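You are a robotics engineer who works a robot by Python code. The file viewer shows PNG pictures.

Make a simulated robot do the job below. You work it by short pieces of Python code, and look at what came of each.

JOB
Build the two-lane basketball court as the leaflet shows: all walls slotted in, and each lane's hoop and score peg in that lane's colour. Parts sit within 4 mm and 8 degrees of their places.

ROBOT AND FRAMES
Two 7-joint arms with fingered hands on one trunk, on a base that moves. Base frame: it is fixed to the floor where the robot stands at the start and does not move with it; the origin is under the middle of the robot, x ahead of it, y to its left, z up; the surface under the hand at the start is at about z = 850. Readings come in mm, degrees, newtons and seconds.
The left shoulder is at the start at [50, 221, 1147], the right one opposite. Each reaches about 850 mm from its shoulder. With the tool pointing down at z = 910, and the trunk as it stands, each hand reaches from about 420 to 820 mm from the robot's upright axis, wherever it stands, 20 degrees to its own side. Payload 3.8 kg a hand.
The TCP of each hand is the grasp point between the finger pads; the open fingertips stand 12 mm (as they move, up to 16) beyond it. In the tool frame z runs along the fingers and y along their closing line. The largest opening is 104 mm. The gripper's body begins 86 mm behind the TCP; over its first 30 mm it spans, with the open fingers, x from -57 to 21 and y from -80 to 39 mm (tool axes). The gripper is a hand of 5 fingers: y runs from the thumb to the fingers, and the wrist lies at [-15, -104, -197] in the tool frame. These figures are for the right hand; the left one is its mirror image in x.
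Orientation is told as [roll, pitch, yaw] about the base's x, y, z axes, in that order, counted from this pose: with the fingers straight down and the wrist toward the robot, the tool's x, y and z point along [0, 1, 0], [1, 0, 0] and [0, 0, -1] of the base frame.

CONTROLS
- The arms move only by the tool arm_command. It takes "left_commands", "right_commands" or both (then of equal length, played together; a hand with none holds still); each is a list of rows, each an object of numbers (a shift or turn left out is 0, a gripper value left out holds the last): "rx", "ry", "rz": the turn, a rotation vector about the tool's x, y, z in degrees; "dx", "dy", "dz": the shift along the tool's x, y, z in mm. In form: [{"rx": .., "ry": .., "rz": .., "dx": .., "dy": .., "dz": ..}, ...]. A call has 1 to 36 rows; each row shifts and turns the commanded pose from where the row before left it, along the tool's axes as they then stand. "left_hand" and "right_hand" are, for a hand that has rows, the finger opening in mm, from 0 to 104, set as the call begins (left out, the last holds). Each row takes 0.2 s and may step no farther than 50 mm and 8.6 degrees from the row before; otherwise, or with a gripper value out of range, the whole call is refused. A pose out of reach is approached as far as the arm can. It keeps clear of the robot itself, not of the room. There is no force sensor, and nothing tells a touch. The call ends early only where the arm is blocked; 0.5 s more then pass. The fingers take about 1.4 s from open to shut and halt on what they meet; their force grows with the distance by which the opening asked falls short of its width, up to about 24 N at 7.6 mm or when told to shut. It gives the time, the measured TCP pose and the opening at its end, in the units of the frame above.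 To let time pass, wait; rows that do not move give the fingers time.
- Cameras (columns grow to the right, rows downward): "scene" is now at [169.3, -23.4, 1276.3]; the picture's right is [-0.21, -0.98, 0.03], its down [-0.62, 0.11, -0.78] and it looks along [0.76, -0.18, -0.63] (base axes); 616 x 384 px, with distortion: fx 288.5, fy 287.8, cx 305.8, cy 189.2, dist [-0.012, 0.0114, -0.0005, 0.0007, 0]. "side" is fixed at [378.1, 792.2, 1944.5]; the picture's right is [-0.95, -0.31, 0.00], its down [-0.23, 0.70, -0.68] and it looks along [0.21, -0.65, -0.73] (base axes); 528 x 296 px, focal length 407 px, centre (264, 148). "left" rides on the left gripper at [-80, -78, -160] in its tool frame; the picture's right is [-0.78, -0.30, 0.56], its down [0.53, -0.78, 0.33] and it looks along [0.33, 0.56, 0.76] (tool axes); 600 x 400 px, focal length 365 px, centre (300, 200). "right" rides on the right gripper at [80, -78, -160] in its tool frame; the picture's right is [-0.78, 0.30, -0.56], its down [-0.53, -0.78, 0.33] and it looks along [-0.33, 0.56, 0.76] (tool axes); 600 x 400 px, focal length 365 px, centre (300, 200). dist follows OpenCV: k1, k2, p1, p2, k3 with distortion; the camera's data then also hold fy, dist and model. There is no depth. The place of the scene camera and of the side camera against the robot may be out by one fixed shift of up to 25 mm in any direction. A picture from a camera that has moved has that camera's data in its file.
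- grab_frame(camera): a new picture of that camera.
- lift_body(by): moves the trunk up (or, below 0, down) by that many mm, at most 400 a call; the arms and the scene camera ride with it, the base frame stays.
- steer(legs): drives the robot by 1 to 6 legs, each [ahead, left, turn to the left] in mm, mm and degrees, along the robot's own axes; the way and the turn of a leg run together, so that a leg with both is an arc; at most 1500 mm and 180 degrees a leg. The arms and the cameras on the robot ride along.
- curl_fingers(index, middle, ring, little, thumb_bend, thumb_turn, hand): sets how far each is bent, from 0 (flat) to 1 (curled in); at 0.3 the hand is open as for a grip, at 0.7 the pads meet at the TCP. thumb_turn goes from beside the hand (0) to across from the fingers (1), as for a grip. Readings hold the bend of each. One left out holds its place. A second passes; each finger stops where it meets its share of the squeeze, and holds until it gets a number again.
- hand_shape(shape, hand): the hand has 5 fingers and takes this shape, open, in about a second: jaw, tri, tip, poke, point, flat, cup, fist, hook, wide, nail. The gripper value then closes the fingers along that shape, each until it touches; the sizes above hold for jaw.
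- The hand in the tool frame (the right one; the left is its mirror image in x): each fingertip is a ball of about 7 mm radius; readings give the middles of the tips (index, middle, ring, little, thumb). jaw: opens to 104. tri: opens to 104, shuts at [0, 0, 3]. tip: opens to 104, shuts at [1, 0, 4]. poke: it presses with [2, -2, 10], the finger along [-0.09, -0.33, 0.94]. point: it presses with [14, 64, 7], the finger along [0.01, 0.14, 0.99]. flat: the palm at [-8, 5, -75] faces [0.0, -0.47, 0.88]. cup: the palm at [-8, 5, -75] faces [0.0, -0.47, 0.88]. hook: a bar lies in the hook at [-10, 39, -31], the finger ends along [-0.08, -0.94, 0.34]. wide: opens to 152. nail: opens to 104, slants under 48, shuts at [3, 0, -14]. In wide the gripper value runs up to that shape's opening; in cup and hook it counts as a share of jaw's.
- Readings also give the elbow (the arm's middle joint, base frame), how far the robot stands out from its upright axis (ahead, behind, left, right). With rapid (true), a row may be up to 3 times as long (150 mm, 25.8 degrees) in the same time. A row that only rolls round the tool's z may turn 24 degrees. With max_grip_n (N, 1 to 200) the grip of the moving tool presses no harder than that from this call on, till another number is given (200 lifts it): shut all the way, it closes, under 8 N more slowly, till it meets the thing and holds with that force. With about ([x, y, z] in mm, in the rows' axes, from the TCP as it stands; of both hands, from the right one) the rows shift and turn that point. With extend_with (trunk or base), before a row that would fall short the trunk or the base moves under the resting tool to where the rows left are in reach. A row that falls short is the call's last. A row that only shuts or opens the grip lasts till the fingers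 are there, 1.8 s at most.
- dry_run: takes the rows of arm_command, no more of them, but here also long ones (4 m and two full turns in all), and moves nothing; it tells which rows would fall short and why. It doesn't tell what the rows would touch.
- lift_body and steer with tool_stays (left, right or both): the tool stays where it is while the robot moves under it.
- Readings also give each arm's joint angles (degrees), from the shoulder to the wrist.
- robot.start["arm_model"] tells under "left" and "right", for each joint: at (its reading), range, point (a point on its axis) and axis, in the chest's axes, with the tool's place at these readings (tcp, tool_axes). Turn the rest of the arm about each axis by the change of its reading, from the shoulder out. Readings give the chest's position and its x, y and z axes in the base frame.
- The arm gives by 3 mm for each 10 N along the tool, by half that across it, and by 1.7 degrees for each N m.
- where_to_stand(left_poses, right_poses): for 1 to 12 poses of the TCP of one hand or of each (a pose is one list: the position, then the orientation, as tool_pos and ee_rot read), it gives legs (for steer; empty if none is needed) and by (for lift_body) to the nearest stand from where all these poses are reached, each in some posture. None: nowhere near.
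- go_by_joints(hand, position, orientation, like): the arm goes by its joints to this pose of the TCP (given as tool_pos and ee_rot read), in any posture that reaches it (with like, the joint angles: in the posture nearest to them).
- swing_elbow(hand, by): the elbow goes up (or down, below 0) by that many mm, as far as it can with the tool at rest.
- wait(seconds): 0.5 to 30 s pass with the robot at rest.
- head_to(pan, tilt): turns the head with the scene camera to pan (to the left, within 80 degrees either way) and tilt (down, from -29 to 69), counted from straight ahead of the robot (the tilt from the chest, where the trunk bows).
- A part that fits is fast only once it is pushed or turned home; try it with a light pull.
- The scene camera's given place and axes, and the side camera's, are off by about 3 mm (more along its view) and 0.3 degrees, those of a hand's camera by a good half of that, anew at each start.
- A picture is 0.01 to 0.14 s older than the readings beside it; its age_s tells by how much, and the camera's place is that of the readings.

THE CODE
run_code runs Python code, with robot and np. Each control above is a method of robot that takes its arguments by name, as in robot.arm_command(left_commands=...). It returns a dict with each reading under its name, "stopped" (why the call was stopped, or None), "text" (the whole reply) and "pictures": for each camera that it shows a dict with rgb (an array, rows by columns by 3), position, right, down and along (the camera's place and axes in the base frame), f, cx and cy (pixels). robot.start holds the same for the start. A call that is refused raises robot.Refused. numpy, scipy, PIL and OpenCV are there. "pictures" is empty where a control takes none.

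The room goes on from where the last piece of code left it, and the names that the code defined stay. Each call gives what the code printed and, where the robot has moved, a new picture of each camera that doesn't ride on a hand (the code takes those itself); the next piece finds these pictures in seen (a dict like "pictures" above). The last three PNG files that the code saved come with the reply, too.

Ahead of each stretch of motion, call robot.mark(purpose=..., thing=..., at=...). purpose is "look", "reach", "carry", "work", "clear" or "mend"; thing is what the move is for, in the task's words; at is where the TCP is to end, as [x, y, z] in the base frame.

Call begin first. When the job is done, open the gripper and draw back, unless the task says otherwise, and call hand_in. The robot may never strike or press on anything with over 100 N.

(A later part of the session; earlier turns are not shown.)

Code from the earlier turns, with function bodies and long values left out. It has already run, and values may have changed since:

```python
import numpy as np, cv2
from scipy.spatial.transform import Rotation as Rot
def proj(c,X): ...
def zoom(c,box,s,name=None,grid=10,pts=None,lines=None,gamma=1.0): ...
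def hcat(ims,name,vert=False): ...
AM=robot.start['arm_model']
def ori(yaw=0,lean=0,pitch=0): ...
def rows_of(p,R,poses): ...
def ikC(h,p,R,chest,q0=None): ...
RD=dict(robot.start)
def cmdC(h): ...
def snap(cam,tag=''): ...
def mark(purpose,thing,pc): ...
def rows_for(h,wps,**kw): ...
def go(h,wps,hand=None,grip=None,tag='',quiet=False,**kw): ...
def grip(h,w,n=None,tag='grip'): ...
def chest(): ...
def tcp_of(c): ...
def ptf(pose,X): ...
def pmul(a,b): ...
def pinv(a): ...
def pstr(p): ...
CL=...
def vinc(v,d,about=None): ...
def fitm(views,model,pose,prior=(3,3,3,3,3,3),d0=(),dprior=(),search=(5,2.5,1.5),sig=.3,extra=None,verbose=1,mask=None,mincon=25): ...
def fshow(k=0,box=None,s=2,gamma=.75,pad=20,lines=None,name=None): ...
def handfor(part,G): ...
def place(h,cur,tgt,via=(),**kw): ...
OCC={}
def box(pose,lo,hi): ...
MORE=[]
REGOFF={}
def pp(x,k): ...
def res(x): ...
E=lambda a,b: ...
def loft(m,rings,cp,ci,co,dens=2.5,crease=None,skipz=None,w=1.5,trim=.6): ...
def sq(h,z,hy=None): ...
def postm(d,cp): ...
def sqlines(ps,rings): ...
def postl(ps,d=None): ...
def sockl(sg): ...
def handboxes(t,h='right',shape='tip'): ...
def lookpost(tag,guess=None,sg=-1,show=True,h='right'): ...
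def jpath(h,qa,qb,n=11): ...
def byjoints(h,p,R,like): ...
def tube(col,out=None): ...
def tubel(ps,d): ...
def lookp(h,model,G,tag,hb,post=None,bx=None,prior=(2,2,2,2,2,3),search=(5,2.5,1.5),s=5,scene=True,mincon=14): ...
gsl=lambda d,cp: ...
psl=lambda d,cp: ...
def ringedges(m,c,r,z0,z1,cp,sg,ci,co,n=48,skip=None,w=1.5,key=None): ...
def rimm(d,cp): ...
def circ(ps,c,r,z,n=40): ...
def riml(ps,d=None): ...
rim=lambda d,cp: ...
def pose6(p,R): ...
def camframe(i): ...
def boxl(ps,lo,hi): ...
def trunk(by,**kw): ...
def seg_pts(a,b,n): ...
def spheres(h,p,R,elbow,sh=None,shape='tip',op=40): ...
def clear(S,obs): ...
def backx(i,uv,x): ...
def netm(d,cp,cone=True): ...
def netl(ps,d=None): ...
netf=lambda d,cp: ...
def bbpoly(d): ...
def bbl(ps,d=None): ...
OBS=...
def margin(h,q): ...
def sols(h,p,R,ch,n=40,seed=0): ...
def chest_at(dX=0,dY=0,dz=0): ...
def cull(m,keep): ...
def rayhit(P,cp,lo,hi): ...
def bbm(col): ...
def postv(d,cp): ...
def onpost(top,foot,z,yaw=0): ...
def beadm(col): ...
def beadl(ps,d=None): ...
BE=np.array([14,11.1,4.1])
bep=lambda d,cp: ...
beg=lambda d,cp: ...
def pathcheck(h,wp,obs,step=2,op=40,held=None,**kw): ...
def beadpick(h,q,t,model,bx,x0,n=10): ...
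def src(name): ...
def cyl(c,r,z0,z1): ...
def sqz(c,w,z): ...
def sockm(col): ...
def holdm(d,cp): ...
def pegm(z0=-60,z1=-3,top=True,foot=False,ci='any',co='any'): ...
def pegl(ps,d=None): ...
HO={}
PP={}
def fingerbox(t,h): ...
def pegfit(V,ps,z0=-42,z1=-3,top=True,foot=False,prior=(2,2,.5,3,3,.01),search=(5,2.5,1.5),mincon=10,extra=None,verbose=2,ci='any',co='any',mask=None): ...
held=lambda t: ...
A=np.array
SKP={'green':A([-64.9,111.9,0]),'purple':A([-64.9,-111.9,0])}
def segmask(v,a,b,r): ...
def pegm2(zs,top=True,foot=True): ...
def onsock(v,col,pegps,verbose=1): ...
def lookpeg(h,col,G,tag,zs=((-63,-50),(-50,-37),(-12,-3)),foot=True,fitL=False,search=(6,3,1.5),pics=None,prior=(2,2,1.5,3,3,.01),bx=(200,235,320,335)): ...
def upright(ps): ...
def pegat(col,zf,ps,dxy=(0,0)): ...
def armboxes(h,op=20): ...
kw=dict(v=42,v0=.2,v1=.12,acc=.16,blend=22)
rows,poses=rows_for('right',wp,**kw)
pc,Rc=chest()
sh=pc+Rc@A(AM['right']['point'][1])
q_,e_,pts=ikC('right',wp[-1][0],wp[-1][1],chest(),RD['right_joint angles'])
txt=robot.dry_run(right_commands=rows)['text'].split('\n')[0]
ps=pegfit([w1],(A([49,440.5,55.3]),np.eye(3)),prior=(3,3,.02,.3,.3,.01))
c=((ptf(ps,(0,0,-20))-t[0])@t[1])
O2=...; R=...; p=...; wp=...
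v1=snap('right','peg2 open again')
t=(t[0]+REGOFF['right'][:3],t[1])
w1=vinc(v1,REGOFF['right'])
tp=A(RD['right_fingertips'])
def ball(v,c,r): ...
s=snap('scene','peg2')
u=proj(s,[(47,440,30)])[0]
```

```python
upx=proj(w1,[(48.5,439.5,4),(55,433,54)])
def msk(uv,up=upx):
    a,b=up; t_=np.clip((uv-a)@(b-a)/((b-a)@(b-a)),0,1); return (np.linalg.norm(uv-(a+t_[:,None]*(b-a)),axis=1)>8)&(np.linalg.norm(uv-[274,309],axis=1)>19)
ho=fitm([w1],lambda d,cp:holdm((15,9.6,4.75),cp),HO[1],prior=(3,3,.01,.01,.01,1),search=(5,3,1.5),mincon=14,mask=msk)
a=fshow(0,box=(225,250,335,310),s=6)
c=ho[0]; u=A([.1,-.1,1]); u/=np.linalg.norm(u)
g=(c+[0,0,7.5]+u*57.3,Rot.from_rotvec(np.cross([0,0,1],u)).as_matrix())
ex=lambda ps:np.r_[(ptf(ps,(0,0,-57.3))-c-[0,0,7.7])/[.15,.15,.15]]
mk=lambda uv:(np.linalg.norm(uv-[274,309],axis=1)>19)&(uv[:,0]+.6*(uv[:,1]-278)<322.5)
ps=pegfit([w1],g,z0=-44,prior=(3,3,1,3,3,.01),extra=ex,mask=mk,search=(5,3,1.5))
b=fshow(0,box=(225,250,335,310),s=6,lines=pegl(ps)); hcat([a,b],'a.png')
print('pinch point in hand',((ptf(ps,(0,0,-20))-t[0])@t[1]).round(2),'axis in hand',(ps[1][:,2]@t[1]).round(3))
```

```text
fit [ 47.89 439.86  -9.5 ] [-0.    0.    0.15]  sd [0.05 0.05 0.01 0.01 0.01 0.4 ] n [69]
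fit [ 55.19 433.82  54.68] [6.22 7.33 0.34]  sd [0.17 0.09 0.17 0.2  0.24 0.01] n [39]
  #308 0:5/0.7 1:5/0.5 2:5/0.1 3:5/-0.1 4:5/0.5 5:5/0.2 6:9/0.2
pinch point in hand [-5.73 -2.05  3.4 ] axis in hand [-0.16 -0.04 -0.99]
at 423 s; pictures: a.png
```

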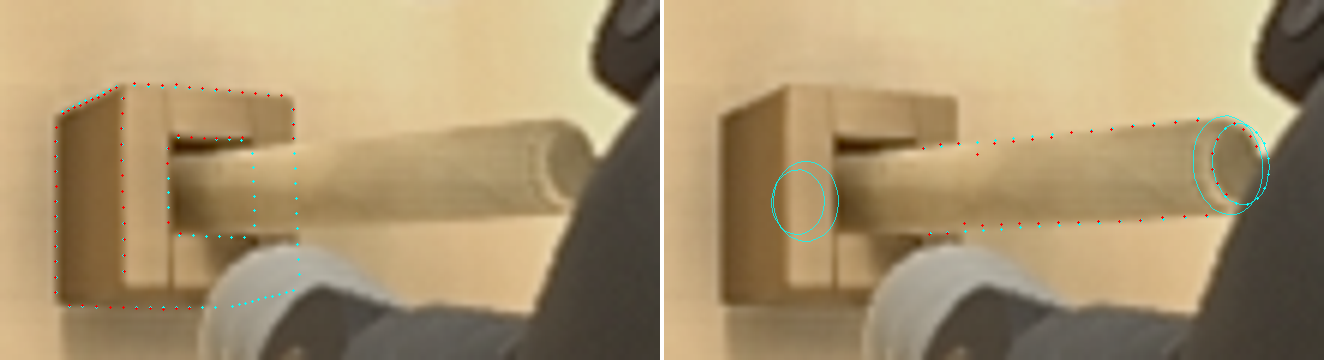

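```python
pl2=ps
p,R=cmdC('right'); c=(ptf(ps,(0,0,-20))-t[0])@t[1]
pg=p+R@(c-[1.5,0.1,3.3]); mark('mend','score peg',pg)
go('right',[(pg,R)],v=5,hand=20)
v1=snap('right','peg2 centred'); t=tcp_of(v1); t=(t[0]+REGOFF['right'][:3],t[1]); w1=vinc(v1,REGOFF['right']); MORE[:]=[]
tp=A(RD['right_fingertips']); print(tp[0],tp[4])
mk=segmask(w1,ptf(t,tp[4]+[1,.6,0]),ptf(t,tp[4]+[0,-16,-20]),9)
ps=pegfit([w1],pl2,z0=-44,prior=(3,3,.02,.1,.1,.01),mask=mk,search=(5,3,1.5))
print('pinch point in hand',((ptf(ps,(0,0,-20))-t[0])@t[1]).round(2),'axis in hand',(ps[1][:,2]@t[1]).round(3))
fshow(0,box=(210,220,330,340),s=6,lines=pegl(ps),name='a.png')
```

```text
r at [ 52.6 434.   37.8] rpy [ 0.2 -0.1 65.1] | meas-cmd [ 1.4 -1.3 -0.6] [0.18 0.14 0.06] w 18.5 t 423.9 
[ 0.2 16.2  3.7] [ -0.4 -17.2   2.9]
fit [ 54.57 433.27  54.68] [6.25 7.32 0.35]  sd [0.11 0.07 0.02 0.1  0.1  0.01] n [43]
  #310 0:5/-0.1 1:5/0.5 2:5/0.2 3:4/-0.1 4:4/0.3 5:5/0.3 6:15/-0.1
pinch point in hand [ 2.33 -0.67  2.41] axis in hand [-0.16 -0.04 -0.99]
at 424 s; pictures: scene, side, a.png
```

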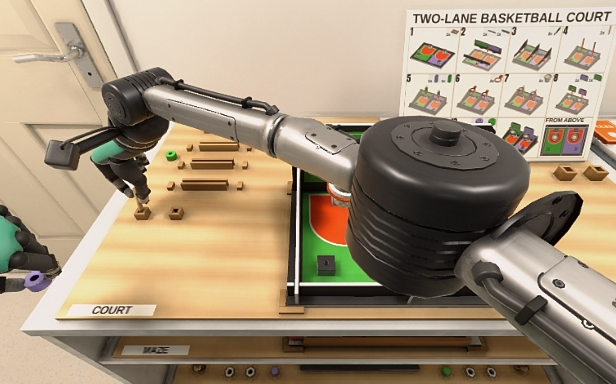

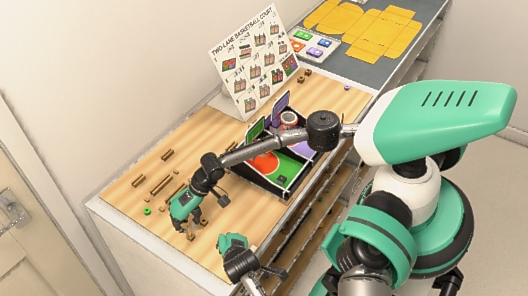

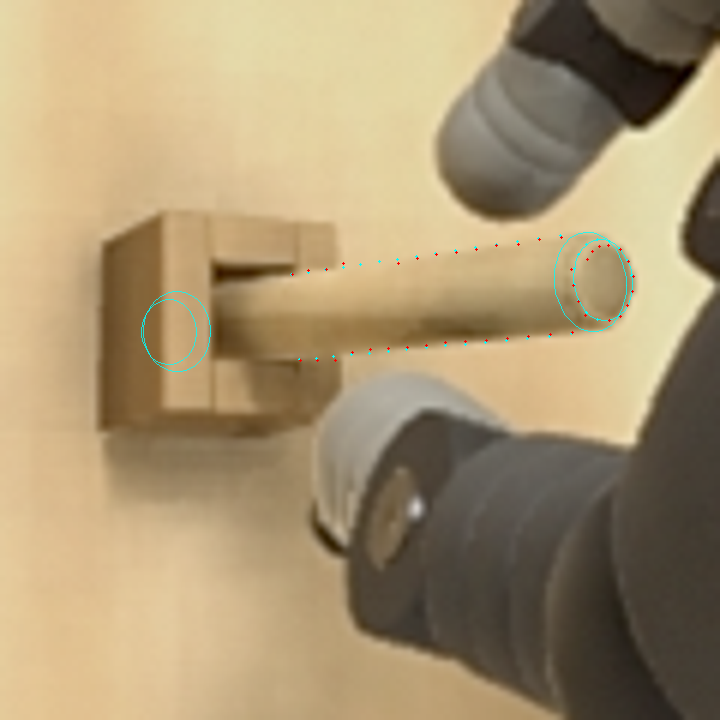

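```python
grip('right',0,7.5)
v2=snap('right','peg2 gripped'); t=tcp_of(v2); t=(t[0]+REGOFF['right'][:3],t[1]); w2=vinc(v2,REGOFF['right'])
tp=A(RD['right_fingertips'])
mk=segmask(w2,ptf(t,tp[4]+[1,.6,0]),ptf(t,tp[4]+[0,-16,-20]),9)
ex=lambda ps:np.r_[(ptf(ps,(0,0,-57.3))-ho[0]-[0,0,7.7])/[.8,.8,.3]]
ps2=pegfit([w2],ps,z0=-44,prior=(3,3,.1,3,3,.01),mask=mk,search=(6,3,1.5),extra=ex)
GP=pmul(pinv(t),ps2); print('in hand: top',GP[0].round(2),'pinch',ptf(GP,(0,0,-20)).round(2),'foot',ptf(GP,(0,0,-65)).round(2))
fshow(0,box=(210,220,330,340),s=6,lines=pegl(ps2),name='a.png')
```

```text
grip r at [ 52.7 434.4  38.2] rpy [ 0.2 -0.1 65.1] | meas-cmd [ 1.5 -0.9 -0.2] [0.18 0.14 0.06] w 4.2 t 425.1 
   tips [[1.0, 7.4, 4.1], [-9.2, -4.1, -50.9], [-23.9, -7.1, -58.2], [-36.9, -8.3, -64.9], [-0.1, -10.4, 3.2]] [0.68, 0.95, 0.97, 0.98, 0.67, 1.0]
fit [ 53.87 433.14  54.68] [6.37 6.34 0.36]  sd [0.16 0.12 0.1  0.28 1.   0.01] n [36]
  #311 0:2/-0.1 2:3/0.5 3:5/-0.0 4:5/0.2 5:5/-0.2 6:16/0.2
in hand: top [ -0.39  -2.34 -16.99] pinch [ 2.47 -1.32  2.78] foot [ 8.9   0.96 47.26]
at 425 s; pictures: scene, side, a.png
```

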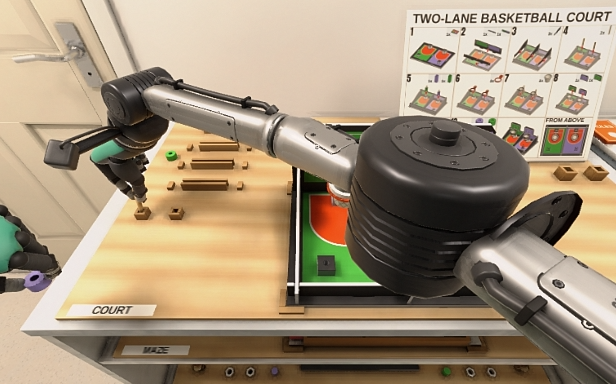

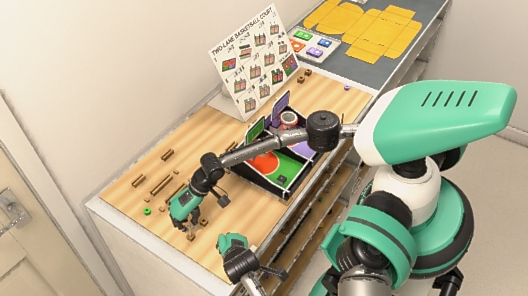

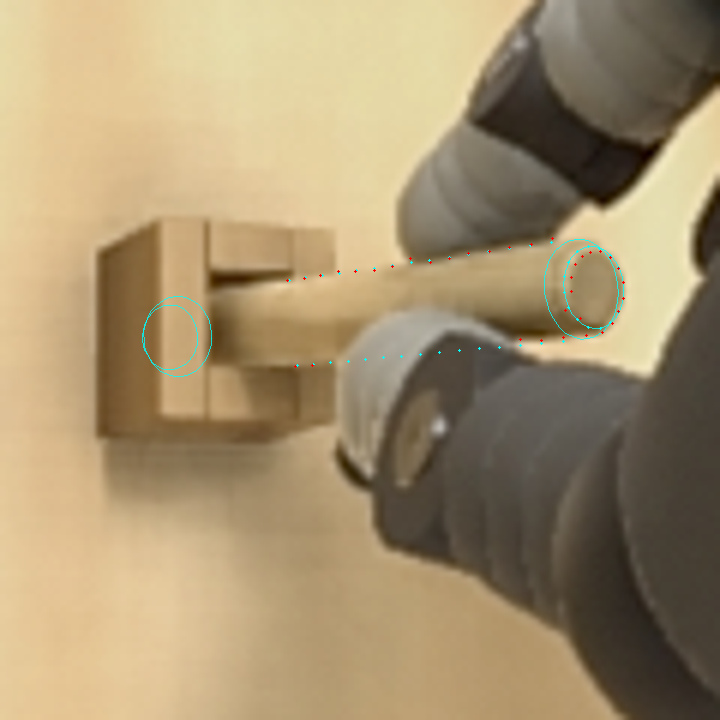

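```python
p,R=cmdC('right'); u=ps2[1][:,2]
mark('carry','score peg',(-65,112,74))
go('right',[(p+u*9,R)],v=5)
import time; time.sleep(1.0)
v2=snap('right','peg2 lifted'); t=tcp_of(v2); t=(t[0]+REGOFF['right'][:3],t[1]); w2=vinc(v2,REGOFF['right'])
tp=A(RD['right_fingertips']); print(tp[0],tp[4])
mk=segmask(w2,ptf(t,tp[4]+[1,.6,0]),ptf(t,tp[4]+[0,-16,-20]),9)
ex=lambda ps:np.r_[(ptf(ps,(0,0,-62))-ho[0]-[0,0,12])[:2]/.8,(ptf(pmul(pinv(t),ps),(0,0,0))[2]-GP[0][2])/.1]
ps3=pegfit([w2],pmul(t,GP),z0=-50,prior=(3,3,1,3,3,.01),mask=mk,search=(6,3,1.5),extra=ex)
G2=pmul(pinv(t),ps3); print('in hand: top',G2[0].round(2),'pinch',ptf(G2,(0,0,-20)).round(2),'foot',ptf(G2,(0,0,-65)).round(2))
fshow(0,box=(210,220,330,340),s=6,lines=pegl(ps3),name='a.png')
```

```text
r at [ 52.9 433.4  46.1] rpy [ 0.2 -0.1 65.1] | meas-cmd [ 0.6 -0.9 -1.2] [0.18 0.14 0.06] w 4.4 t 426.6 
[2.2 7.6 4.1] [-0.3 -9.8  3.1]
fit [ 53.44 432.76  64.1 ] [7.13 5.05 0.36]  sd [0.15 0.1  0.1  0.26 0.76 0.01] n [41]
  #312 0:4/0.6 2:3/0.3 3:6/1.0 4:6/0.3 5:6/0.0 6:16/0.1
in hand: top [ -0.7   -2.12 -16.98] pinch [ 1.86 -0.67  2.8 ] foot [ 7.61  2.58 47.31]
at 427 s; pictures: scene, side, a.png
```

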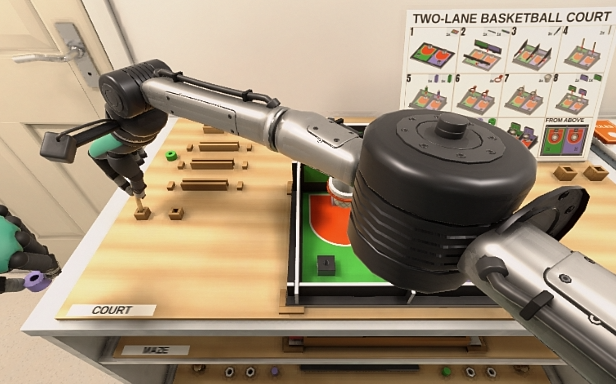

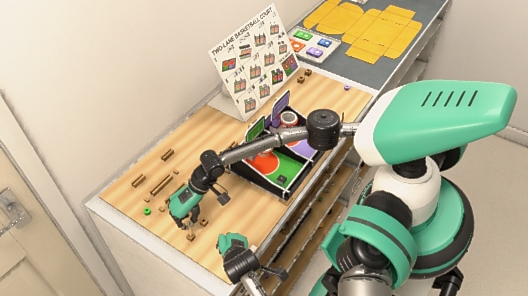

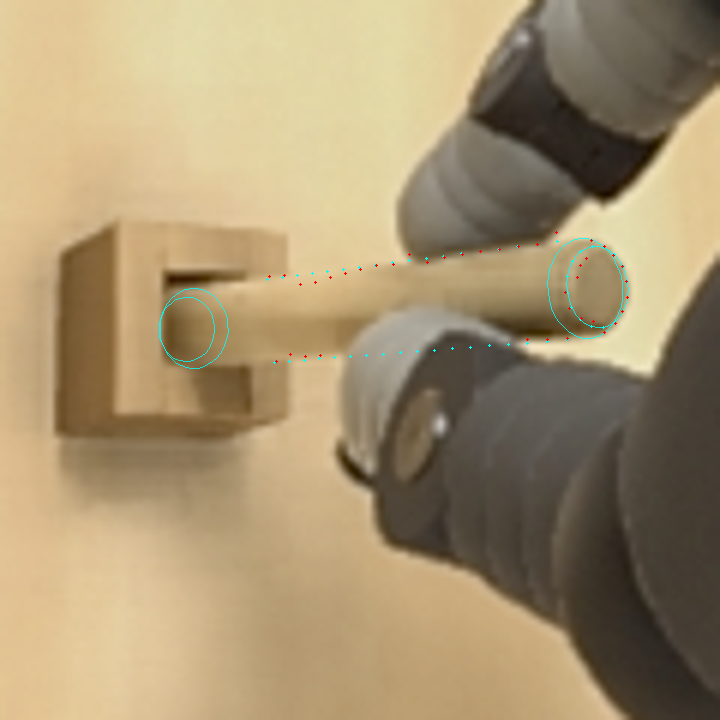

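```python
GP=G2
p,R=cmdC('right')
def handup(yaw,G,lean=0):
    """hand axes at about this yaw that hold the part's z upright"""
    R_=ori(yaw,lean); u=R_@G[1][:,2]; ax=np.cross(u,[0,0,1]); return Rot.from_rotvec(ax/np.linalg.norm(ax)*np.arccos(u[2])).as_matrix()@R_
Rg=handup(90,GP); pe=SKP['green']+[0,0,26]-Rg@ptf(GP,(0,0,-65)); print(pe)
held2=lambda t:[('peg',ptf(pmul(t,GP),(0,0,z)),4) for z in(-30,-40,-50,-62)]
wp=[(p+u*34,R),(A([22,385,108.]),handup(68,GP)),(A([-64,190,116.]),handup(84,GP)),(pe+[0,8,32],Rg),(pe,Rg)]
ok=pathcheck('right',wp,O2,step=2,op=8,held=held2,v=40,v0=.2,acc=.2)
P=pe-[0,0,28]; q_,e_,pts=ikC('right',P,Rg,chest(),RD['right_joint angles']); print(np.round(q_),np.round(e_,2),clear(spheres('right',P,Rg,pts[3],sh,op=28),O2))
if ok:
    mark('carry','score peg',pe); go('right',wp,v=40,v0=.2,acc=.2)
    qp=lookpeg('right','green',GP,'peg2 over socket')
```

```text
[-63.41 112.78  73.96]
[ 53. 433.  55.] [-163.   59.  262.] L:58(cam) gboard:132(fore) gnet:152(fore) grim:155(fore) gpost:166(fore) s3
[ 45. 417.  88.] [-153.   36.  271.] L:75(cam) gboard:140(fore) gnet:163(fore) grim:167(fore) gpost:169(fore) pb
[ 10. 359. 109.] [-136.  -33.  290.] L:87(hand) gboard:153(fore) pboard:172(fore) s3:176(hand) gpost:177(fore) p
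[-22. 286. 112.] [-137. -116.  285.] L:115(hand) s3:121(hand) gboard:131(hand) grim:141(hand) fw:143(peg) gnet:1
[-54. 212. 115.] [-160. -191.  279.] s3:59(peg) fw:72(peg) grim:96(hand) gnet:99(hand) gboard:107(hand) gpost:14
[-64. 142. 108.] [-197. -251.  268.] s3:25(peg) fw:47(peg) grim:56(hand) gnet:59(hand) gboard:82(hand) gpost:116
[-63. 115.  82.] [-215. -271.  255.] s3:34(peg) fw:35(peg) gnet:40(hand) grim:40(hand) gboard:75(hand) s2:101(ha
[-63. 113.  74.] [-217. -273.  252.] grim:33(hand) gnet:34(hand) fw:35(peg) s3:35(hand) gboard:75(hand) s2:95(ha
14 every row is in reach
[ 88.  50. -84. 119.  90. -59. -25.] 0.0 s3:12(hand) grim:21(hand) gnet:27(hand) fw:33(hand) s2:73(hand) gboard:76(hand)
 r at [-61.9 112.5  73.7] rpy [-7.3  4.3 89.8] | meas-cmd [ 1.5 -0.3 -0.3] [-0.15  0.06  0.02] w 4.4 t 429.9 
reg #313 right [ 2.96  0.01  0.21 -0.   -0.02 -0.  ] sd [0.87 0.71 1.25 0.11 0.12 0.11] n [13] rms 0.04
  socket off right [ 0.14 -0.01 -0.  ] n 110
  socket off scene [-0.28 -0.3  -0.  ] n 72
fit [-60.95 113.12  91.51] [-2.28  2.95 24.93]  sd [0.34 0.25 0.43 0.22 0.2  0.01] n [35, 30]
  #313 0:1/-0.2 1:1/0.8 3:6/-0.2 4:5/1.1 5:4/0.2 6:8/-0.0 7:10/-0.0
  #314 0:4/0.5 1:3/0.2 2:2/0.2 3:5/0.3 4:6/0.1 7:10/-0.0
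foot [-62.89 109.37  26.65] in hand top [ -1.25  -0.93 -16.51] foot [ 8.77  0.18 47.7 ]
at 430 s; pictures: scene, side, a.png
```

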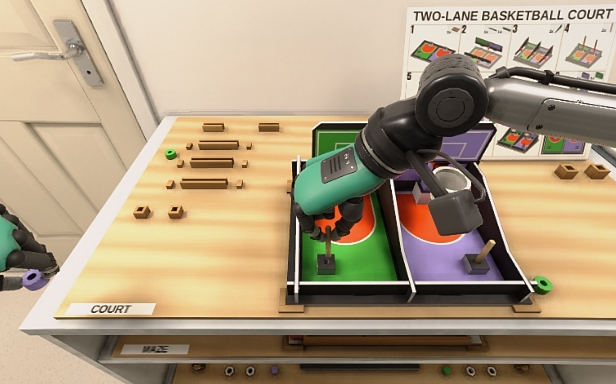

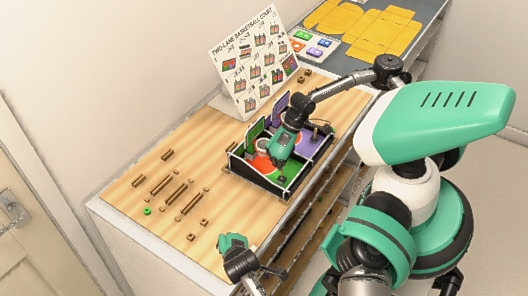

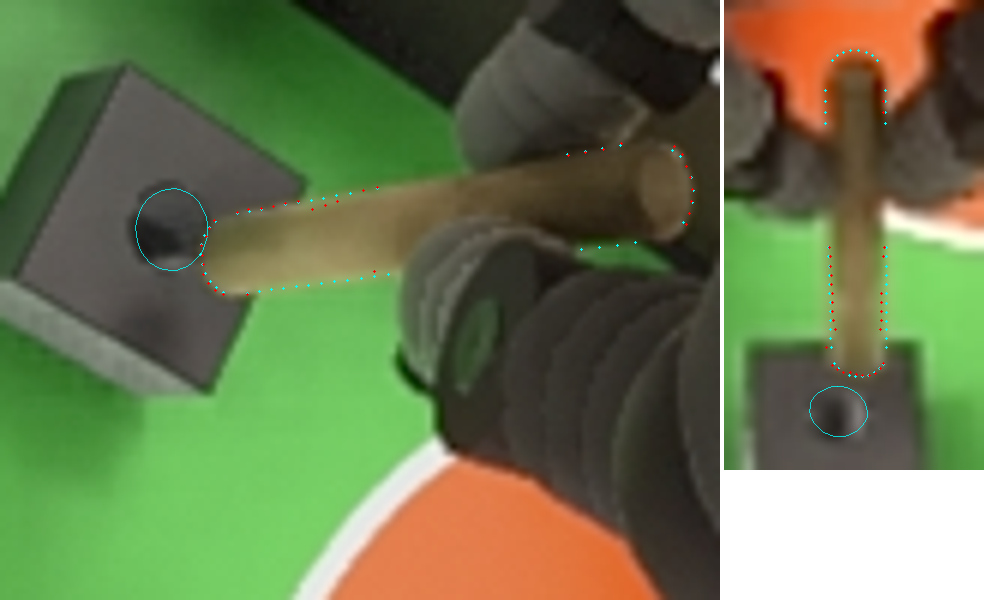

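```python
CL['peg']=lambda c:(c[...,0]>c[...,2]+12)&(c[...,1]>.55*c[...,0])&(c[...,1]<1.18*c[...,0])
qp=lookpeg('right','green',GP,'',pics=lookpeg.pics,prior=(2,2,.8,3,3,.01))
```

```text
reg #313 right [ 2.96  0.01  0.21 -0.   -0.02 -0.  ] sd [0.87 0.71 1.25 0.11 0.12 0.11] n [13] rms 0.04
  socket off right [ 0.14 -0.01 -0.  ] n 110
  socket off scene [-0.28 -0.3  -0.  ] n 72
fit [-60.88 113.16  91.43] [-2.34  3.   24.93]  sd [0.32 0.23 0.4  0.2  0.2  0.01] n [47, 36]
  #313 0:6/-0.1 1:5/-0.3 2:2/-0.1 3:6/-0.3 4:6/-0.3 5:4/0.2 6:8/-0.0 7:10/-0.1
  #314 0:6/0.4 1:6/0.3 2:2/0.2 3:6/0.3 4:6/0.1 7:10/-0.0
foot [-62.85 109.33  26.58] in hand top [ -1.31  -0.88 -16.42] foot [ 8.73  0.15 47.79]
at 430 s; pictures: a.png
```

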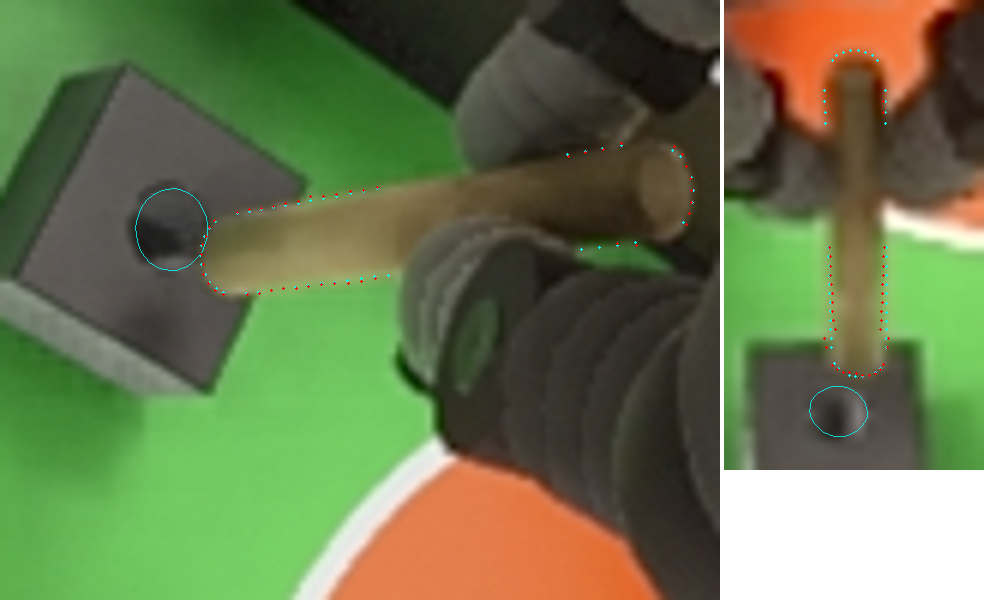

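```python
GP=lookpeg.G
place('right',qp,pegat('green',18,qp),v=6)
qp=lookpeg('right','green',GP,'peg2 at hole',search=(4,2.5,1.5),prior=(1,1,.6,1,1,.01))
```

```text
r at [-64.9 111.8  64.9] rpy [-8.9  0.8 89.7] | meas-cmd [ 2.  -0.8 -0.6] [-0.04  0.18 -0.01] w 4.3 t 431.1 
reg #315 right [ 0.    2.27  0.31  0.02  0.   -0.01] sd [1.3  0.97 1.41 0.13 0.12 0.11] n [9] rms 0.04
  socket off right [-2.87  0.15 -0.  ] n 98
  socket off scene [ 0.18 -0.22 -0.  ] n 56
fit [-64.62 112.1   81.49] [ 0.26 -0.73 24.94]  sd [0.29 0.21 0.34 0.18 0.23 0.01] n [42, 36]
  #315 0:6/-0.2 1:4/0.2 2:2/0.0 3:6/-0.2 4:6/-0.3 5:3/0.1 6:8/0.0 7:7/-0.0
  #316 0:6/-0.4 1:6/-0.0 2:2/-0.4 3:6/-0.1 4:6/0.4 5:1/0.4 7:9/0.0
foot [-64.   112.71  16.5 ] in hand top [ -0.25  -1.51 -17.08] foot [ 9.34 -0.01 47.19]
at 431 s; pictures: scene, side, a.png
```

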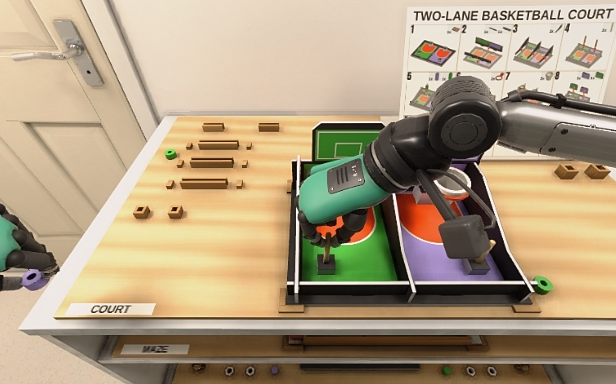

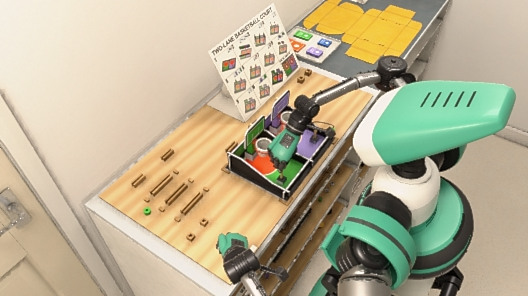

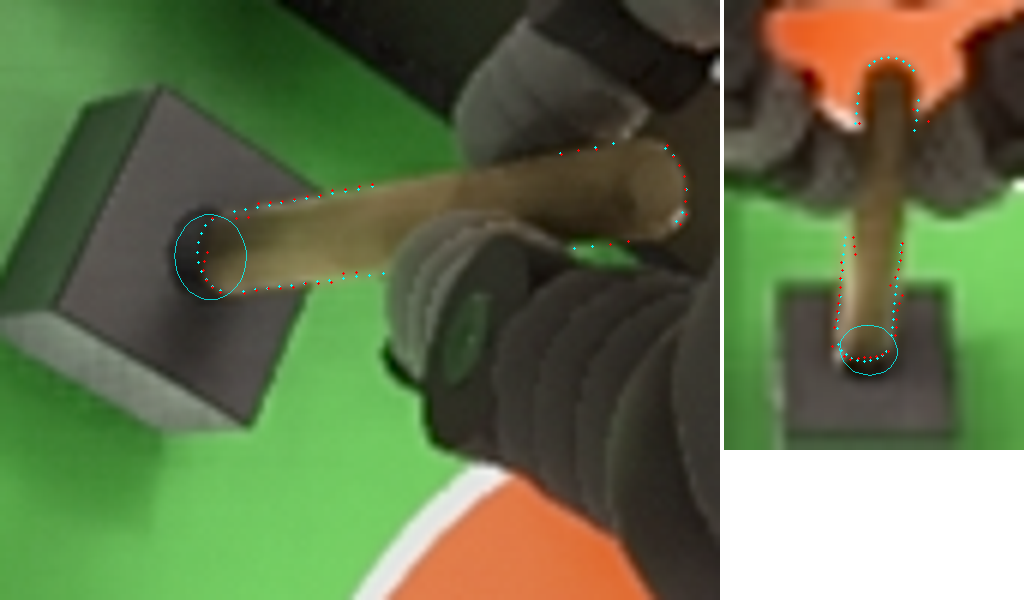

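```python
GP=lookpeg.G
qc=(qp[0]+[-.4,-.2,.7],qp[1])
G_=pmul(pinv(cmdC('right')),qc); mark('work','score peg',handfor(pegat('green',0,qc),G_)[0])
place('right',qc,pegat('green',11.5,qc),via=[pegat('green',16.8,qc)],v=3,blend=.5,v0=.35,v1=.6)
qp=lookpeg('right','green',GP,'peg2 in hole',zs=((-57,-37),(-12,-3)),foot=False,search=(4,2.5,1.5),prior=(1,1,1,2,2,.01))
```

```text
r at [-67.2 113.1  59.9] rpy [-8.5  1.3 89.6] | meas-cmd [-0.3  0.7  0.1] [ 0.    0.03 -0.11] w 4.3 t 432.3 
reg #317 right [ 0.    0.63  0.28  0.02 -0.    0.  ] sd [1.3  0.85 1.3  0.12 0.12 0.11] n [8] rms 0.04
  socket off right [-2.67 -0.06 -0.  ] n 96
  socket off scene [ 0.09 -0.19 -0.  ] n 56
fit [-65.31 112.24  77.52] [-0.53  0.53 25.02]  sd [0.34 0.23 0.4  0.39 0.58 0.01] n [31, 26]
  #317 0:7/-0.1 1:2/0.1 2:10/-0.2 3:4/0.5 4:8/-0.1
  #318 0:10/-0.1 1:3/0.6 2:10/-0.4 3:3/0.0
foot [-65.6  111.44  12.52] in hand top [ -0.68  -1.17 -17.42] foot [ 9.13 -0.5  46.83]
at 432 s; pictures: scene, side, a.png
```

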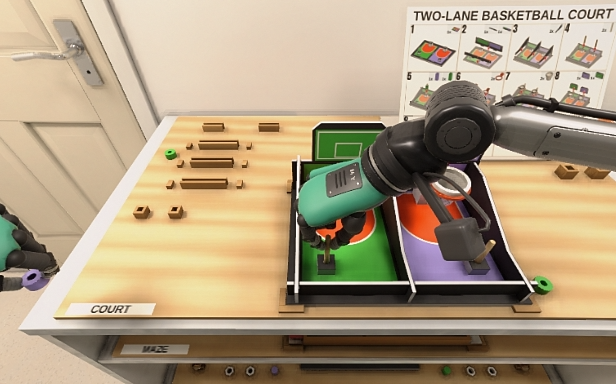

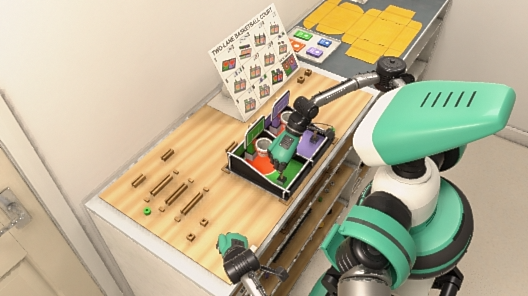

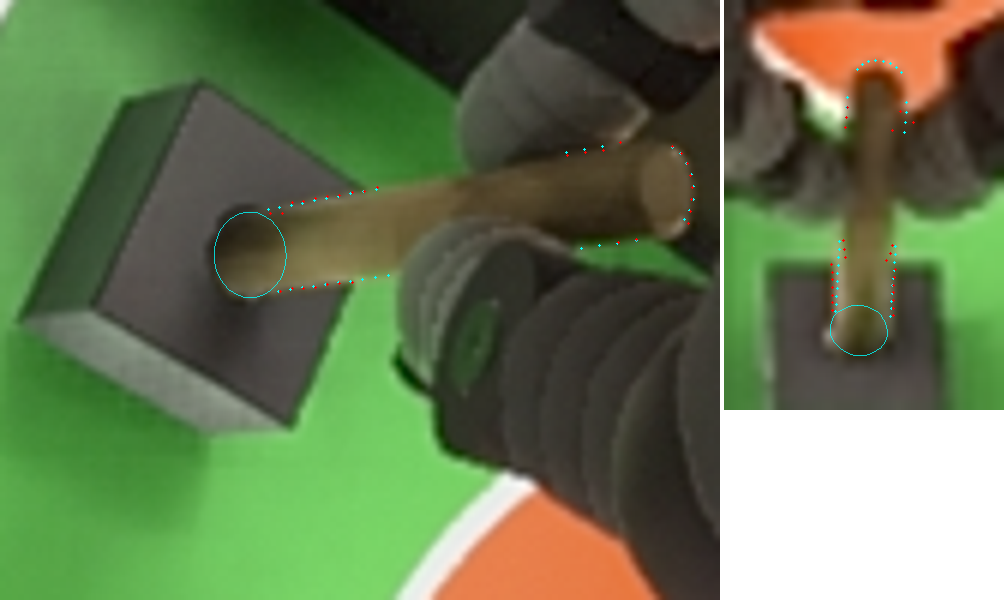

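```python
GP=lookpeg.G
p,R=cmdC('right')
go('right',[(p+[.4,0,-13.8],R)],v=5,v0=.5,v1=.4)
qp=lookpeg('right','green',GP,'peg2 home',zs=((-46,-33),(-12,-3)),foot=False,search=(5,2.5,1.5),prior=(1,1,2,2,2,.01))
```

```text
r at [-65.6 112.5  45.8] rpy [-8.5  1.3 89.6] | meas-cmd [ 0.9  0.1 -0.2] [ 0.    0.03 -0.11] w 4.8 t 433.6 
reg #319 right [ 0.    0.89  0.36  0.02 -0.    0.01] sd [1.3  0.95 1.4  0.12 0.12 0.12] n [3] rms 0.03
  socket off right [-2.11 -0.02 -0.  ] n 102
  socket off scene [-0.33 -0.18 -0.  ] n 59
fit [-64.47 112.34  65.45] [-0.4   0.65 24.94]  sd [0.32 0.22 0.36 0.46 0.68 0.01] n [22, 25]
  #319 0:4/0.1 2:6/0.4 3:4/0.2 4:8/-0.0
  #320 0:6/-0.4 1:2/0.5 2:6/-0.2 3:4/0.1 4:7/0.3
foot [-64.95 111.61   0.45] in hand top [ -0.88  -1.4  -17.86] foot [ 9.33 -0.8  46.33]
at 434 s; pictures: scene, side, a.png
```

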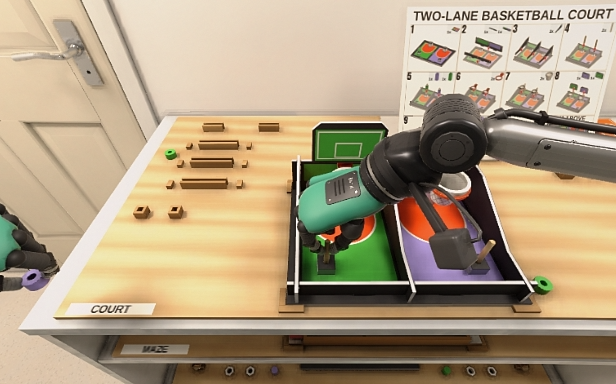

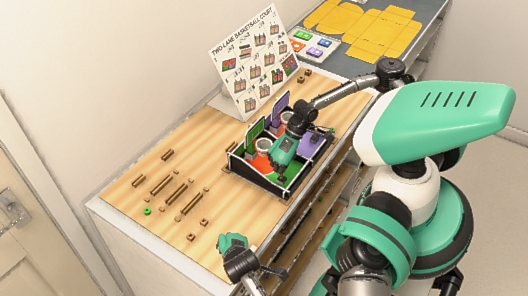

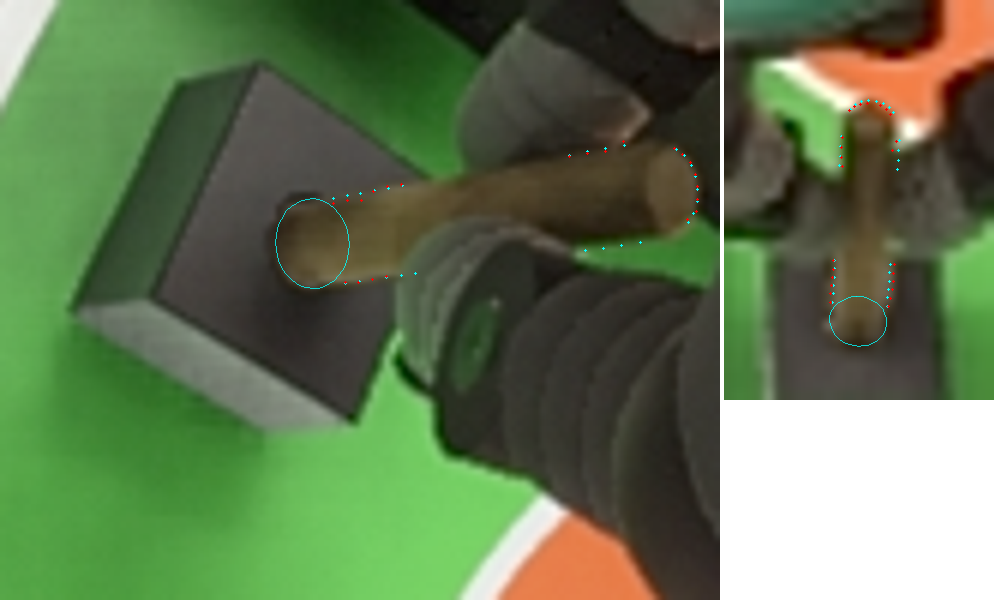

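```python
qgp=qp
OBS['gpeg']=[box(qp,(-4,-4,-50),(4,4,0))]; OCC['gpeg']=(319,OBS['gpeg']); OBS.pop('pegs',None)
p,R=cmdC('right'); u=qgp[1][:,2]
PB=A([-28.7,-461.1,-9.5]); GBn=A([-94.6,-200.1,-9.5])
wp=[(p+[0,0,52],R),(A([-66,40,112.]),ori(76,-3)),(A([-62,-130,112.]),ori(46,3)),(A([-42,-340,92.]),ori(18,7)),(A([-29,-455,55.]),ori(5,8)),(PB+[0,0,42],ori(5,8))]
pathcheck('right',wp,OBS,step=2,op=28,v=44,v0=.2,acc=.22)
chain=wp+[(PB+[0,0,12],ori(5,8)),(PB+[0,0,50],ori(5,8)),(A([-55,-250,100.]),ori(30,8)),(A([-65,-112,95.]),ori(45,8)),(A([-65,-112,28.]),ori(45,8)),(A([-65,-112,90.]),ori(45,8)),(GBn+[0,0,90],ori(40,8)),(GBn+[0,0,12],ori(40,8)),(GBn+[0,0,110],ori(40,8)),(A([-70,-60,110.]),ori(55,8)),(A([-65,112,100.]),ori(90,8)),(A([-65,112,28.]),ori(90,8))]
r=robot.dry_run(right_commands=rows_of(p,R,chain)); print(r['text'][:500])
for P,Rr in((A([-65,-112,28.]),ori(45,8)),(GBn+[0,0,12],ori(40,8)),(GBn+[0,0,12],ori(60,8)),(GBn+[0,0,12],ori(10,8)),(A([-65,112,28.]),ori(90,8))):
    q_,e_,pts=ikC('right',P,Rr,chest(),[100.3,93.1,-93.1,128.4,96.6,-53.0,-12.2]); print(P,np.round(q_),np.round(e_,2),clear(spheres('right',P,Rr,pts[3],sh,op=34),OBS)[:90])
```

```text
[-67. 112.  54.] [-228. -282.  240.] gpeg:7(hand) s3:17(hand) grim:25(hand) gnet:29(hand) fw:34(hand) s2:75(hand
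[-66. 103.  95.] [-233. -287.  253.] gpeg:17(hand) gnet:46(hand) grim:50(hand) s3:52(hand) fw:62(hand) gboard:78
[-66.  43. 110.] [-279. -322.  261.] gpeg:51(hand) grim:51(hand) gnet:52(hand) s2:65(hand) gboard:69(hand) fw:76
[-64. -29. 112.] [-342. -350.  269.] pnet:53(hand) s2:58(hand) prim:58(hand) pboard:60(hand) ppeg:66(hand) gnet:
[ -62. -108.  112.] [-400. -361.  279.] ppeg:37(hand) prim:42(hand) pnet:42(hand) pboard:56(hand) s1:71(hand) fw:75
[ -56. -190.  106.] [-439. -362.  286.] s1:50(hand) prim:64(hand) ppeg:65(hand) pnet:65(hand) fw:78(hand) pboard:85
[ -49. -272.   99.] [-456. -361.  289.] s1:104(hand) gbead:107(hand) fw:127(hand) pboard:132(hand) prim:137(hand) p
[ -40. -353.   87.] [-454. -361.  288.] gbead:160(hand) s1:181(hand) fw:194(hand) bw:202(hand) pboard:208(hand) pri
[ -32. -426.   64.] [-436. -363.  283.] leaf:209(hand) gbead:218(hand) s1:253(hand) fw:259(hand) bw:263(hand) pboar
[ -29. -458.   40.] [-421. -363.  277.] leaf:196(hand) gbead:245(hand) fw:286(cam) s1:287(hand) bw:293(hand) pboard
[ -29. -461.   32.] [-418. -363.  276.] leaf:193(hand) gbead:247(hand) fw:283(cam) s1:289(hand) bw:295(hand) pboard
20 every row is in reach
every row is in reach
right fingertips at the last pose, as now bent (base frame): [[590.0, -27.0, 896.0], [606.0, -41.0, 957.0], [622.0, -47.0, 961.0], [634.0, -52.0, 964.0], [587.0, -45.0, 897.0]]
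[ -65. -112.   28.] [ 87.  90. -88. 122. 104. -48. -19.] 0.0 prim:5(hand) ppeg:5(hand) pnet:8(hand) s1:10(hand) fw:11(hand) gbead:54(hand)
[ -94.6 -200.1    2.5] [ 87. 102. -94. 118. 113. -47. -35.] 0.0 gbead:0(hand) s1:8(hand) fw:23(hand) ppeg:49(hand) prim:82(hand) pnet:86(hand)
[ -94.6 -200.1    2.5] [ 87.  95. -93. 109. 123. -59. -57.] 0.0 s1:1(hand) gbead:1(hand) fw:14(hand) ppeg:43(hand) prim:81(hand) pnet:86(hand)
[ -94.6 -200.1    2.5] [ 83. 109. -93. 131.  80. -36.  17.] 0.0 gbead:4(hand) s1:25(hand) fw:28(hand) ppeg:65(hand) prim:89(hand) pnet:93(hand)
[-65. 112.  28.] [ 85.  47. -84. 107. 107. -62. -34.] 0.0 gpeg:4(hand) s3:4(hand) grim:11(hand) gnet:15(hand) fw:29(hand) gboard:49(wrist)
at 434 s; pictures: scene, side
```

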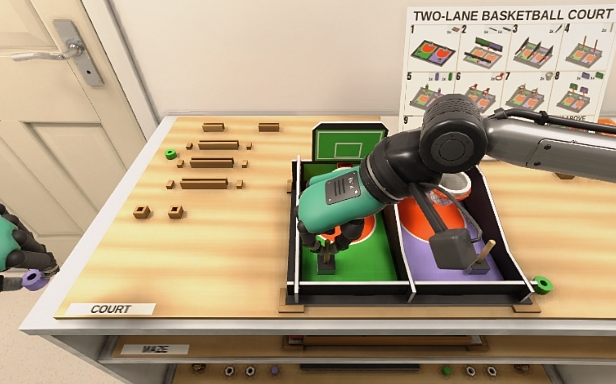

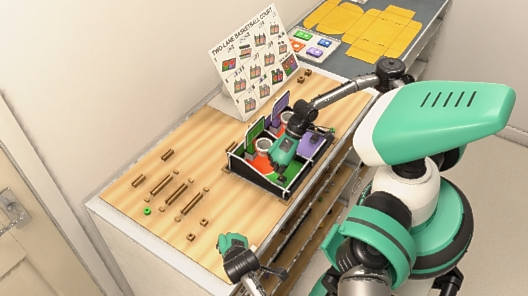

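```python
mark('clear','score peg',p+[0,0,52]); grip('right',28)
mark('reach','purple bead',wp[-1][0]); go('right',wp,v=44,v0=.2,acc=.22,hand=None)
print(RD['right_joint angles'])
v=snap('right','pbead hover'); t=tcp_of(v); MORE[:]=[]
qb=fitm([v],bep,(PB,np.eye(3)),prior=(4,4,.3,.2,.2,.01),search=(10,5,2,1.5),mincon=20)
fshow(0,box=(200,220,330,340),s=5,lines=beadl(qb),name='a.png'); print(BE)
```

```text
grip r at [-64.4 112.3  44.4] rpy [-8.5  1.3 89.6] | meas-cmd [ 2.1 -0.1 -1.6] [ 0.    0.03 -0.11] w 28.9 t 435.0 
   tips [[-0.2, 21.9, 4.1], [-7.2, -4.3, -47.3], [-25.0, -7.9, -57.9], [-36.9, -7.3, -63.0], [0.0, -22.5, 2.8]] [0.59, 0.94, 0.97, 0.97, 0.59, 1.0]
 r at [ -26.7 -461.3   31.6] rpy [8.  0.1 5. ] | meas-cmd [ 2.  -0.2 -0.9] [-0.01  0.1  -0.04] w 28.8 t 439.5 
[85.8, 94.1, -87.1, 72.2, 121.4, -53.3, -35.6]
fit [ -29.49 -460.11   -9.27] [-0.02 -0.02  0.  ]  sd [0.24 0.12 0.57 0.2  0.2  0.01] n [49]
[14.  11.1  4.1]
at 440 s; pictures: scene, side, a.png
```

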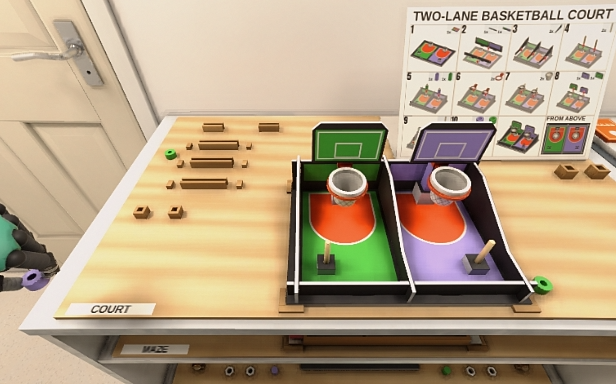

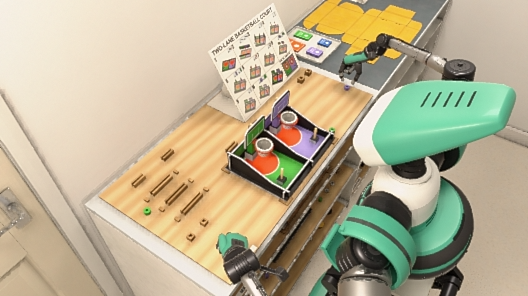

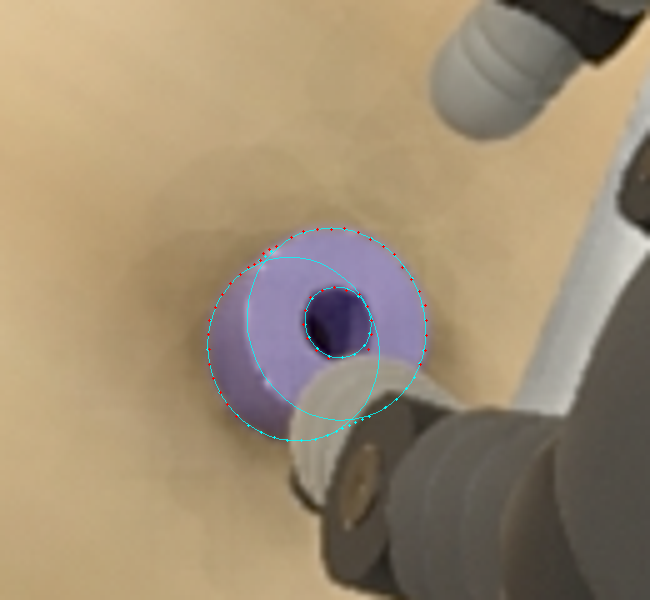

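```python
BXR=(220,210,340,330)
mark('reach','purple bead',qb[0]+[0,0,12])
GEr=beadpick('right',qb,t,bep,BXR,1.2); print(GEr and pstr(GEr))
```

```text
r at [ -28.7 -462.1    2.8] rpy [8.  0.1 5.1] | meas-cmd [ 2.1 -0.3  0.3] [-0.01  0.1   0.06] w 35.6 t 440.9 
fit [ -30.86 -459.48   -9.33] [-0.07 -2.1   0.  ]  sd [0.34 0.14 0.52 0.2  0.87 0.01] n [58]
centre in hand [ 2.91 -1.12  1.92] [[0.0, 24.5, 3.6], [-8.1, -4.1, -46.7], [-24.8, -7.5, -54.1], [-36.2, -8.4, -61.2], [0.1, -25.3, 3.2]]
grip r at [ -28.8 -462.2    3. ] rpy [7.9 0.1 5. ] | meas-cmd [ 2.  -0.3  0.5] [-0.11  0.09 -0.04] w 18.3 t 442.6 
   tips [[1.1, 14.3, 4.0], [-7.6, -3.5, -53.0], [-24.5, -6.8, -61.3], [-36.1, -8.2, -66.9], [-0.6, -18.4, 2.0]] [0.65, 0.97, 0.99, 1.0, 0.62, 1.0]
fit [ -32.13 -459.88   -9.06] [-0.62 -2.71  0.02]  sd [0.31 0.13 0.57 0.59 0.76 0.01] n [53]
centre in hand [ 2.79 -2.51  1.76]
[ 1.47 -2.09 10.25] [171.39   3.52  94.53]
at 443 s; pictures: scene, side, a.png
```

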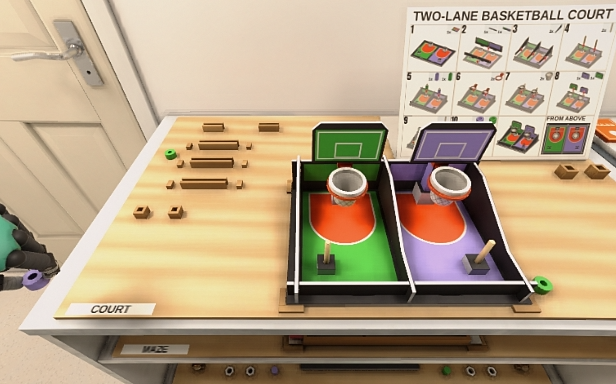

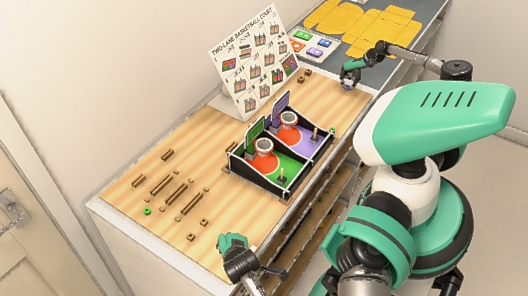

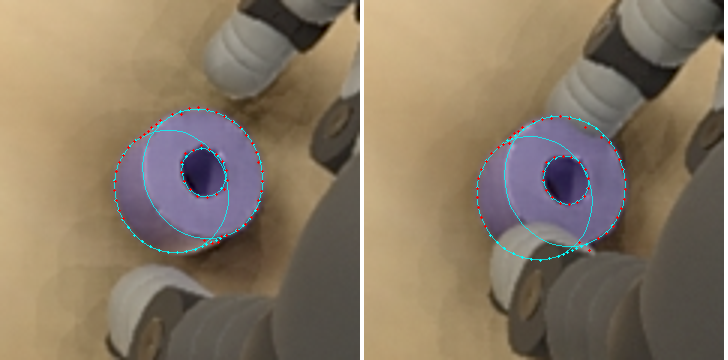

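```python
GEr=(GEr[0],ori(5,8).T)
p,R=cmdC('right'); Rb=ori(38,8)
pe=A([-64.5,-112,92])-Rb@GEr[0]
wp=[(p+[0,0,35],R),(A([-42,-360,85.]),ori(15,8)),(A([-62,-170,112.]),ori(34,8)),(pe,Rb)]
q_,e_,pts=ikC('right',A([-65,-112,27.]),Rb,chest(),[100.3,93.1,-93.1,128.4,96.6,-53.0,-12.2]); print(np.round(q_),clear(spheres('right',A([-65,-112,27.]),Rb,pts[3],sh,op=30),OBS)[:90])
if pathcheck('right',wp,OBS,step=3,op=20,v=42,v0=.2,acc=.25):
    mark('carry','purple bead',pe); go('right',wp,v=42,v0=.2,acc=.25)
    v=snap('right','pbead over peg'); s=snap('scene','pbead over peg'); u=proj(s,[(-65,-112,60)])[0]
    hcat([zoom(v,(190,220,340,360),5,None,0),zoom(s,(u[0]-40,u[1]-55,u[0]+45,u[1]+45),7,None,0)],'a.png')
```

```text
[ 87.  92. -89. 125.  98. -45.  -8.] ppeg:5(hand) prim:9(hand) fw:10(hand) s1:10(hand) pnet:13(hand) gbead:57(hand)
[ -31. -462.   11.] [-416. -363.  273.] leaf:193(hand) gbead:246(hand) fw:271(cam) s1:280(cam) bw:296(hand) ppeg:30
[ -37. -403.   65.] [-444. -362.  284.] gbead:197(hand) leaf:217(hand) s1:231(hand) fw:237(hand) bw:246(hand) pboar
[ -50. -286.   95.] [-460. -361.  289.] gbead:112(hand) s1:120(hand) fw:136(hand) pboard:148(hand) prim:156(hand) p
[ -61. -167.  110.] [-436. -363.  285.] ppeg:50(hand) s1:52(hand) prim:56(hand) pnet:57(hand) fw:74(hand) pboard:78
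[ -61. -113.  102.] [-409. -362.  279.] ppeg:27(hand) pnet:37(hand) prim:37(hand) pboard:54(hand) s1:62(hand) fw:67
13 every row is in reach
 r at [ -59.4 -112.9  100.6] rpy [ 8.  -0.3 37.9] | meas-cmd [ 1.7  0.1 -1.3] [ 0.18 -0.24 -0.14] w 18.1 t 445.6
at 446 s; pictures: scene, side, a.png
```

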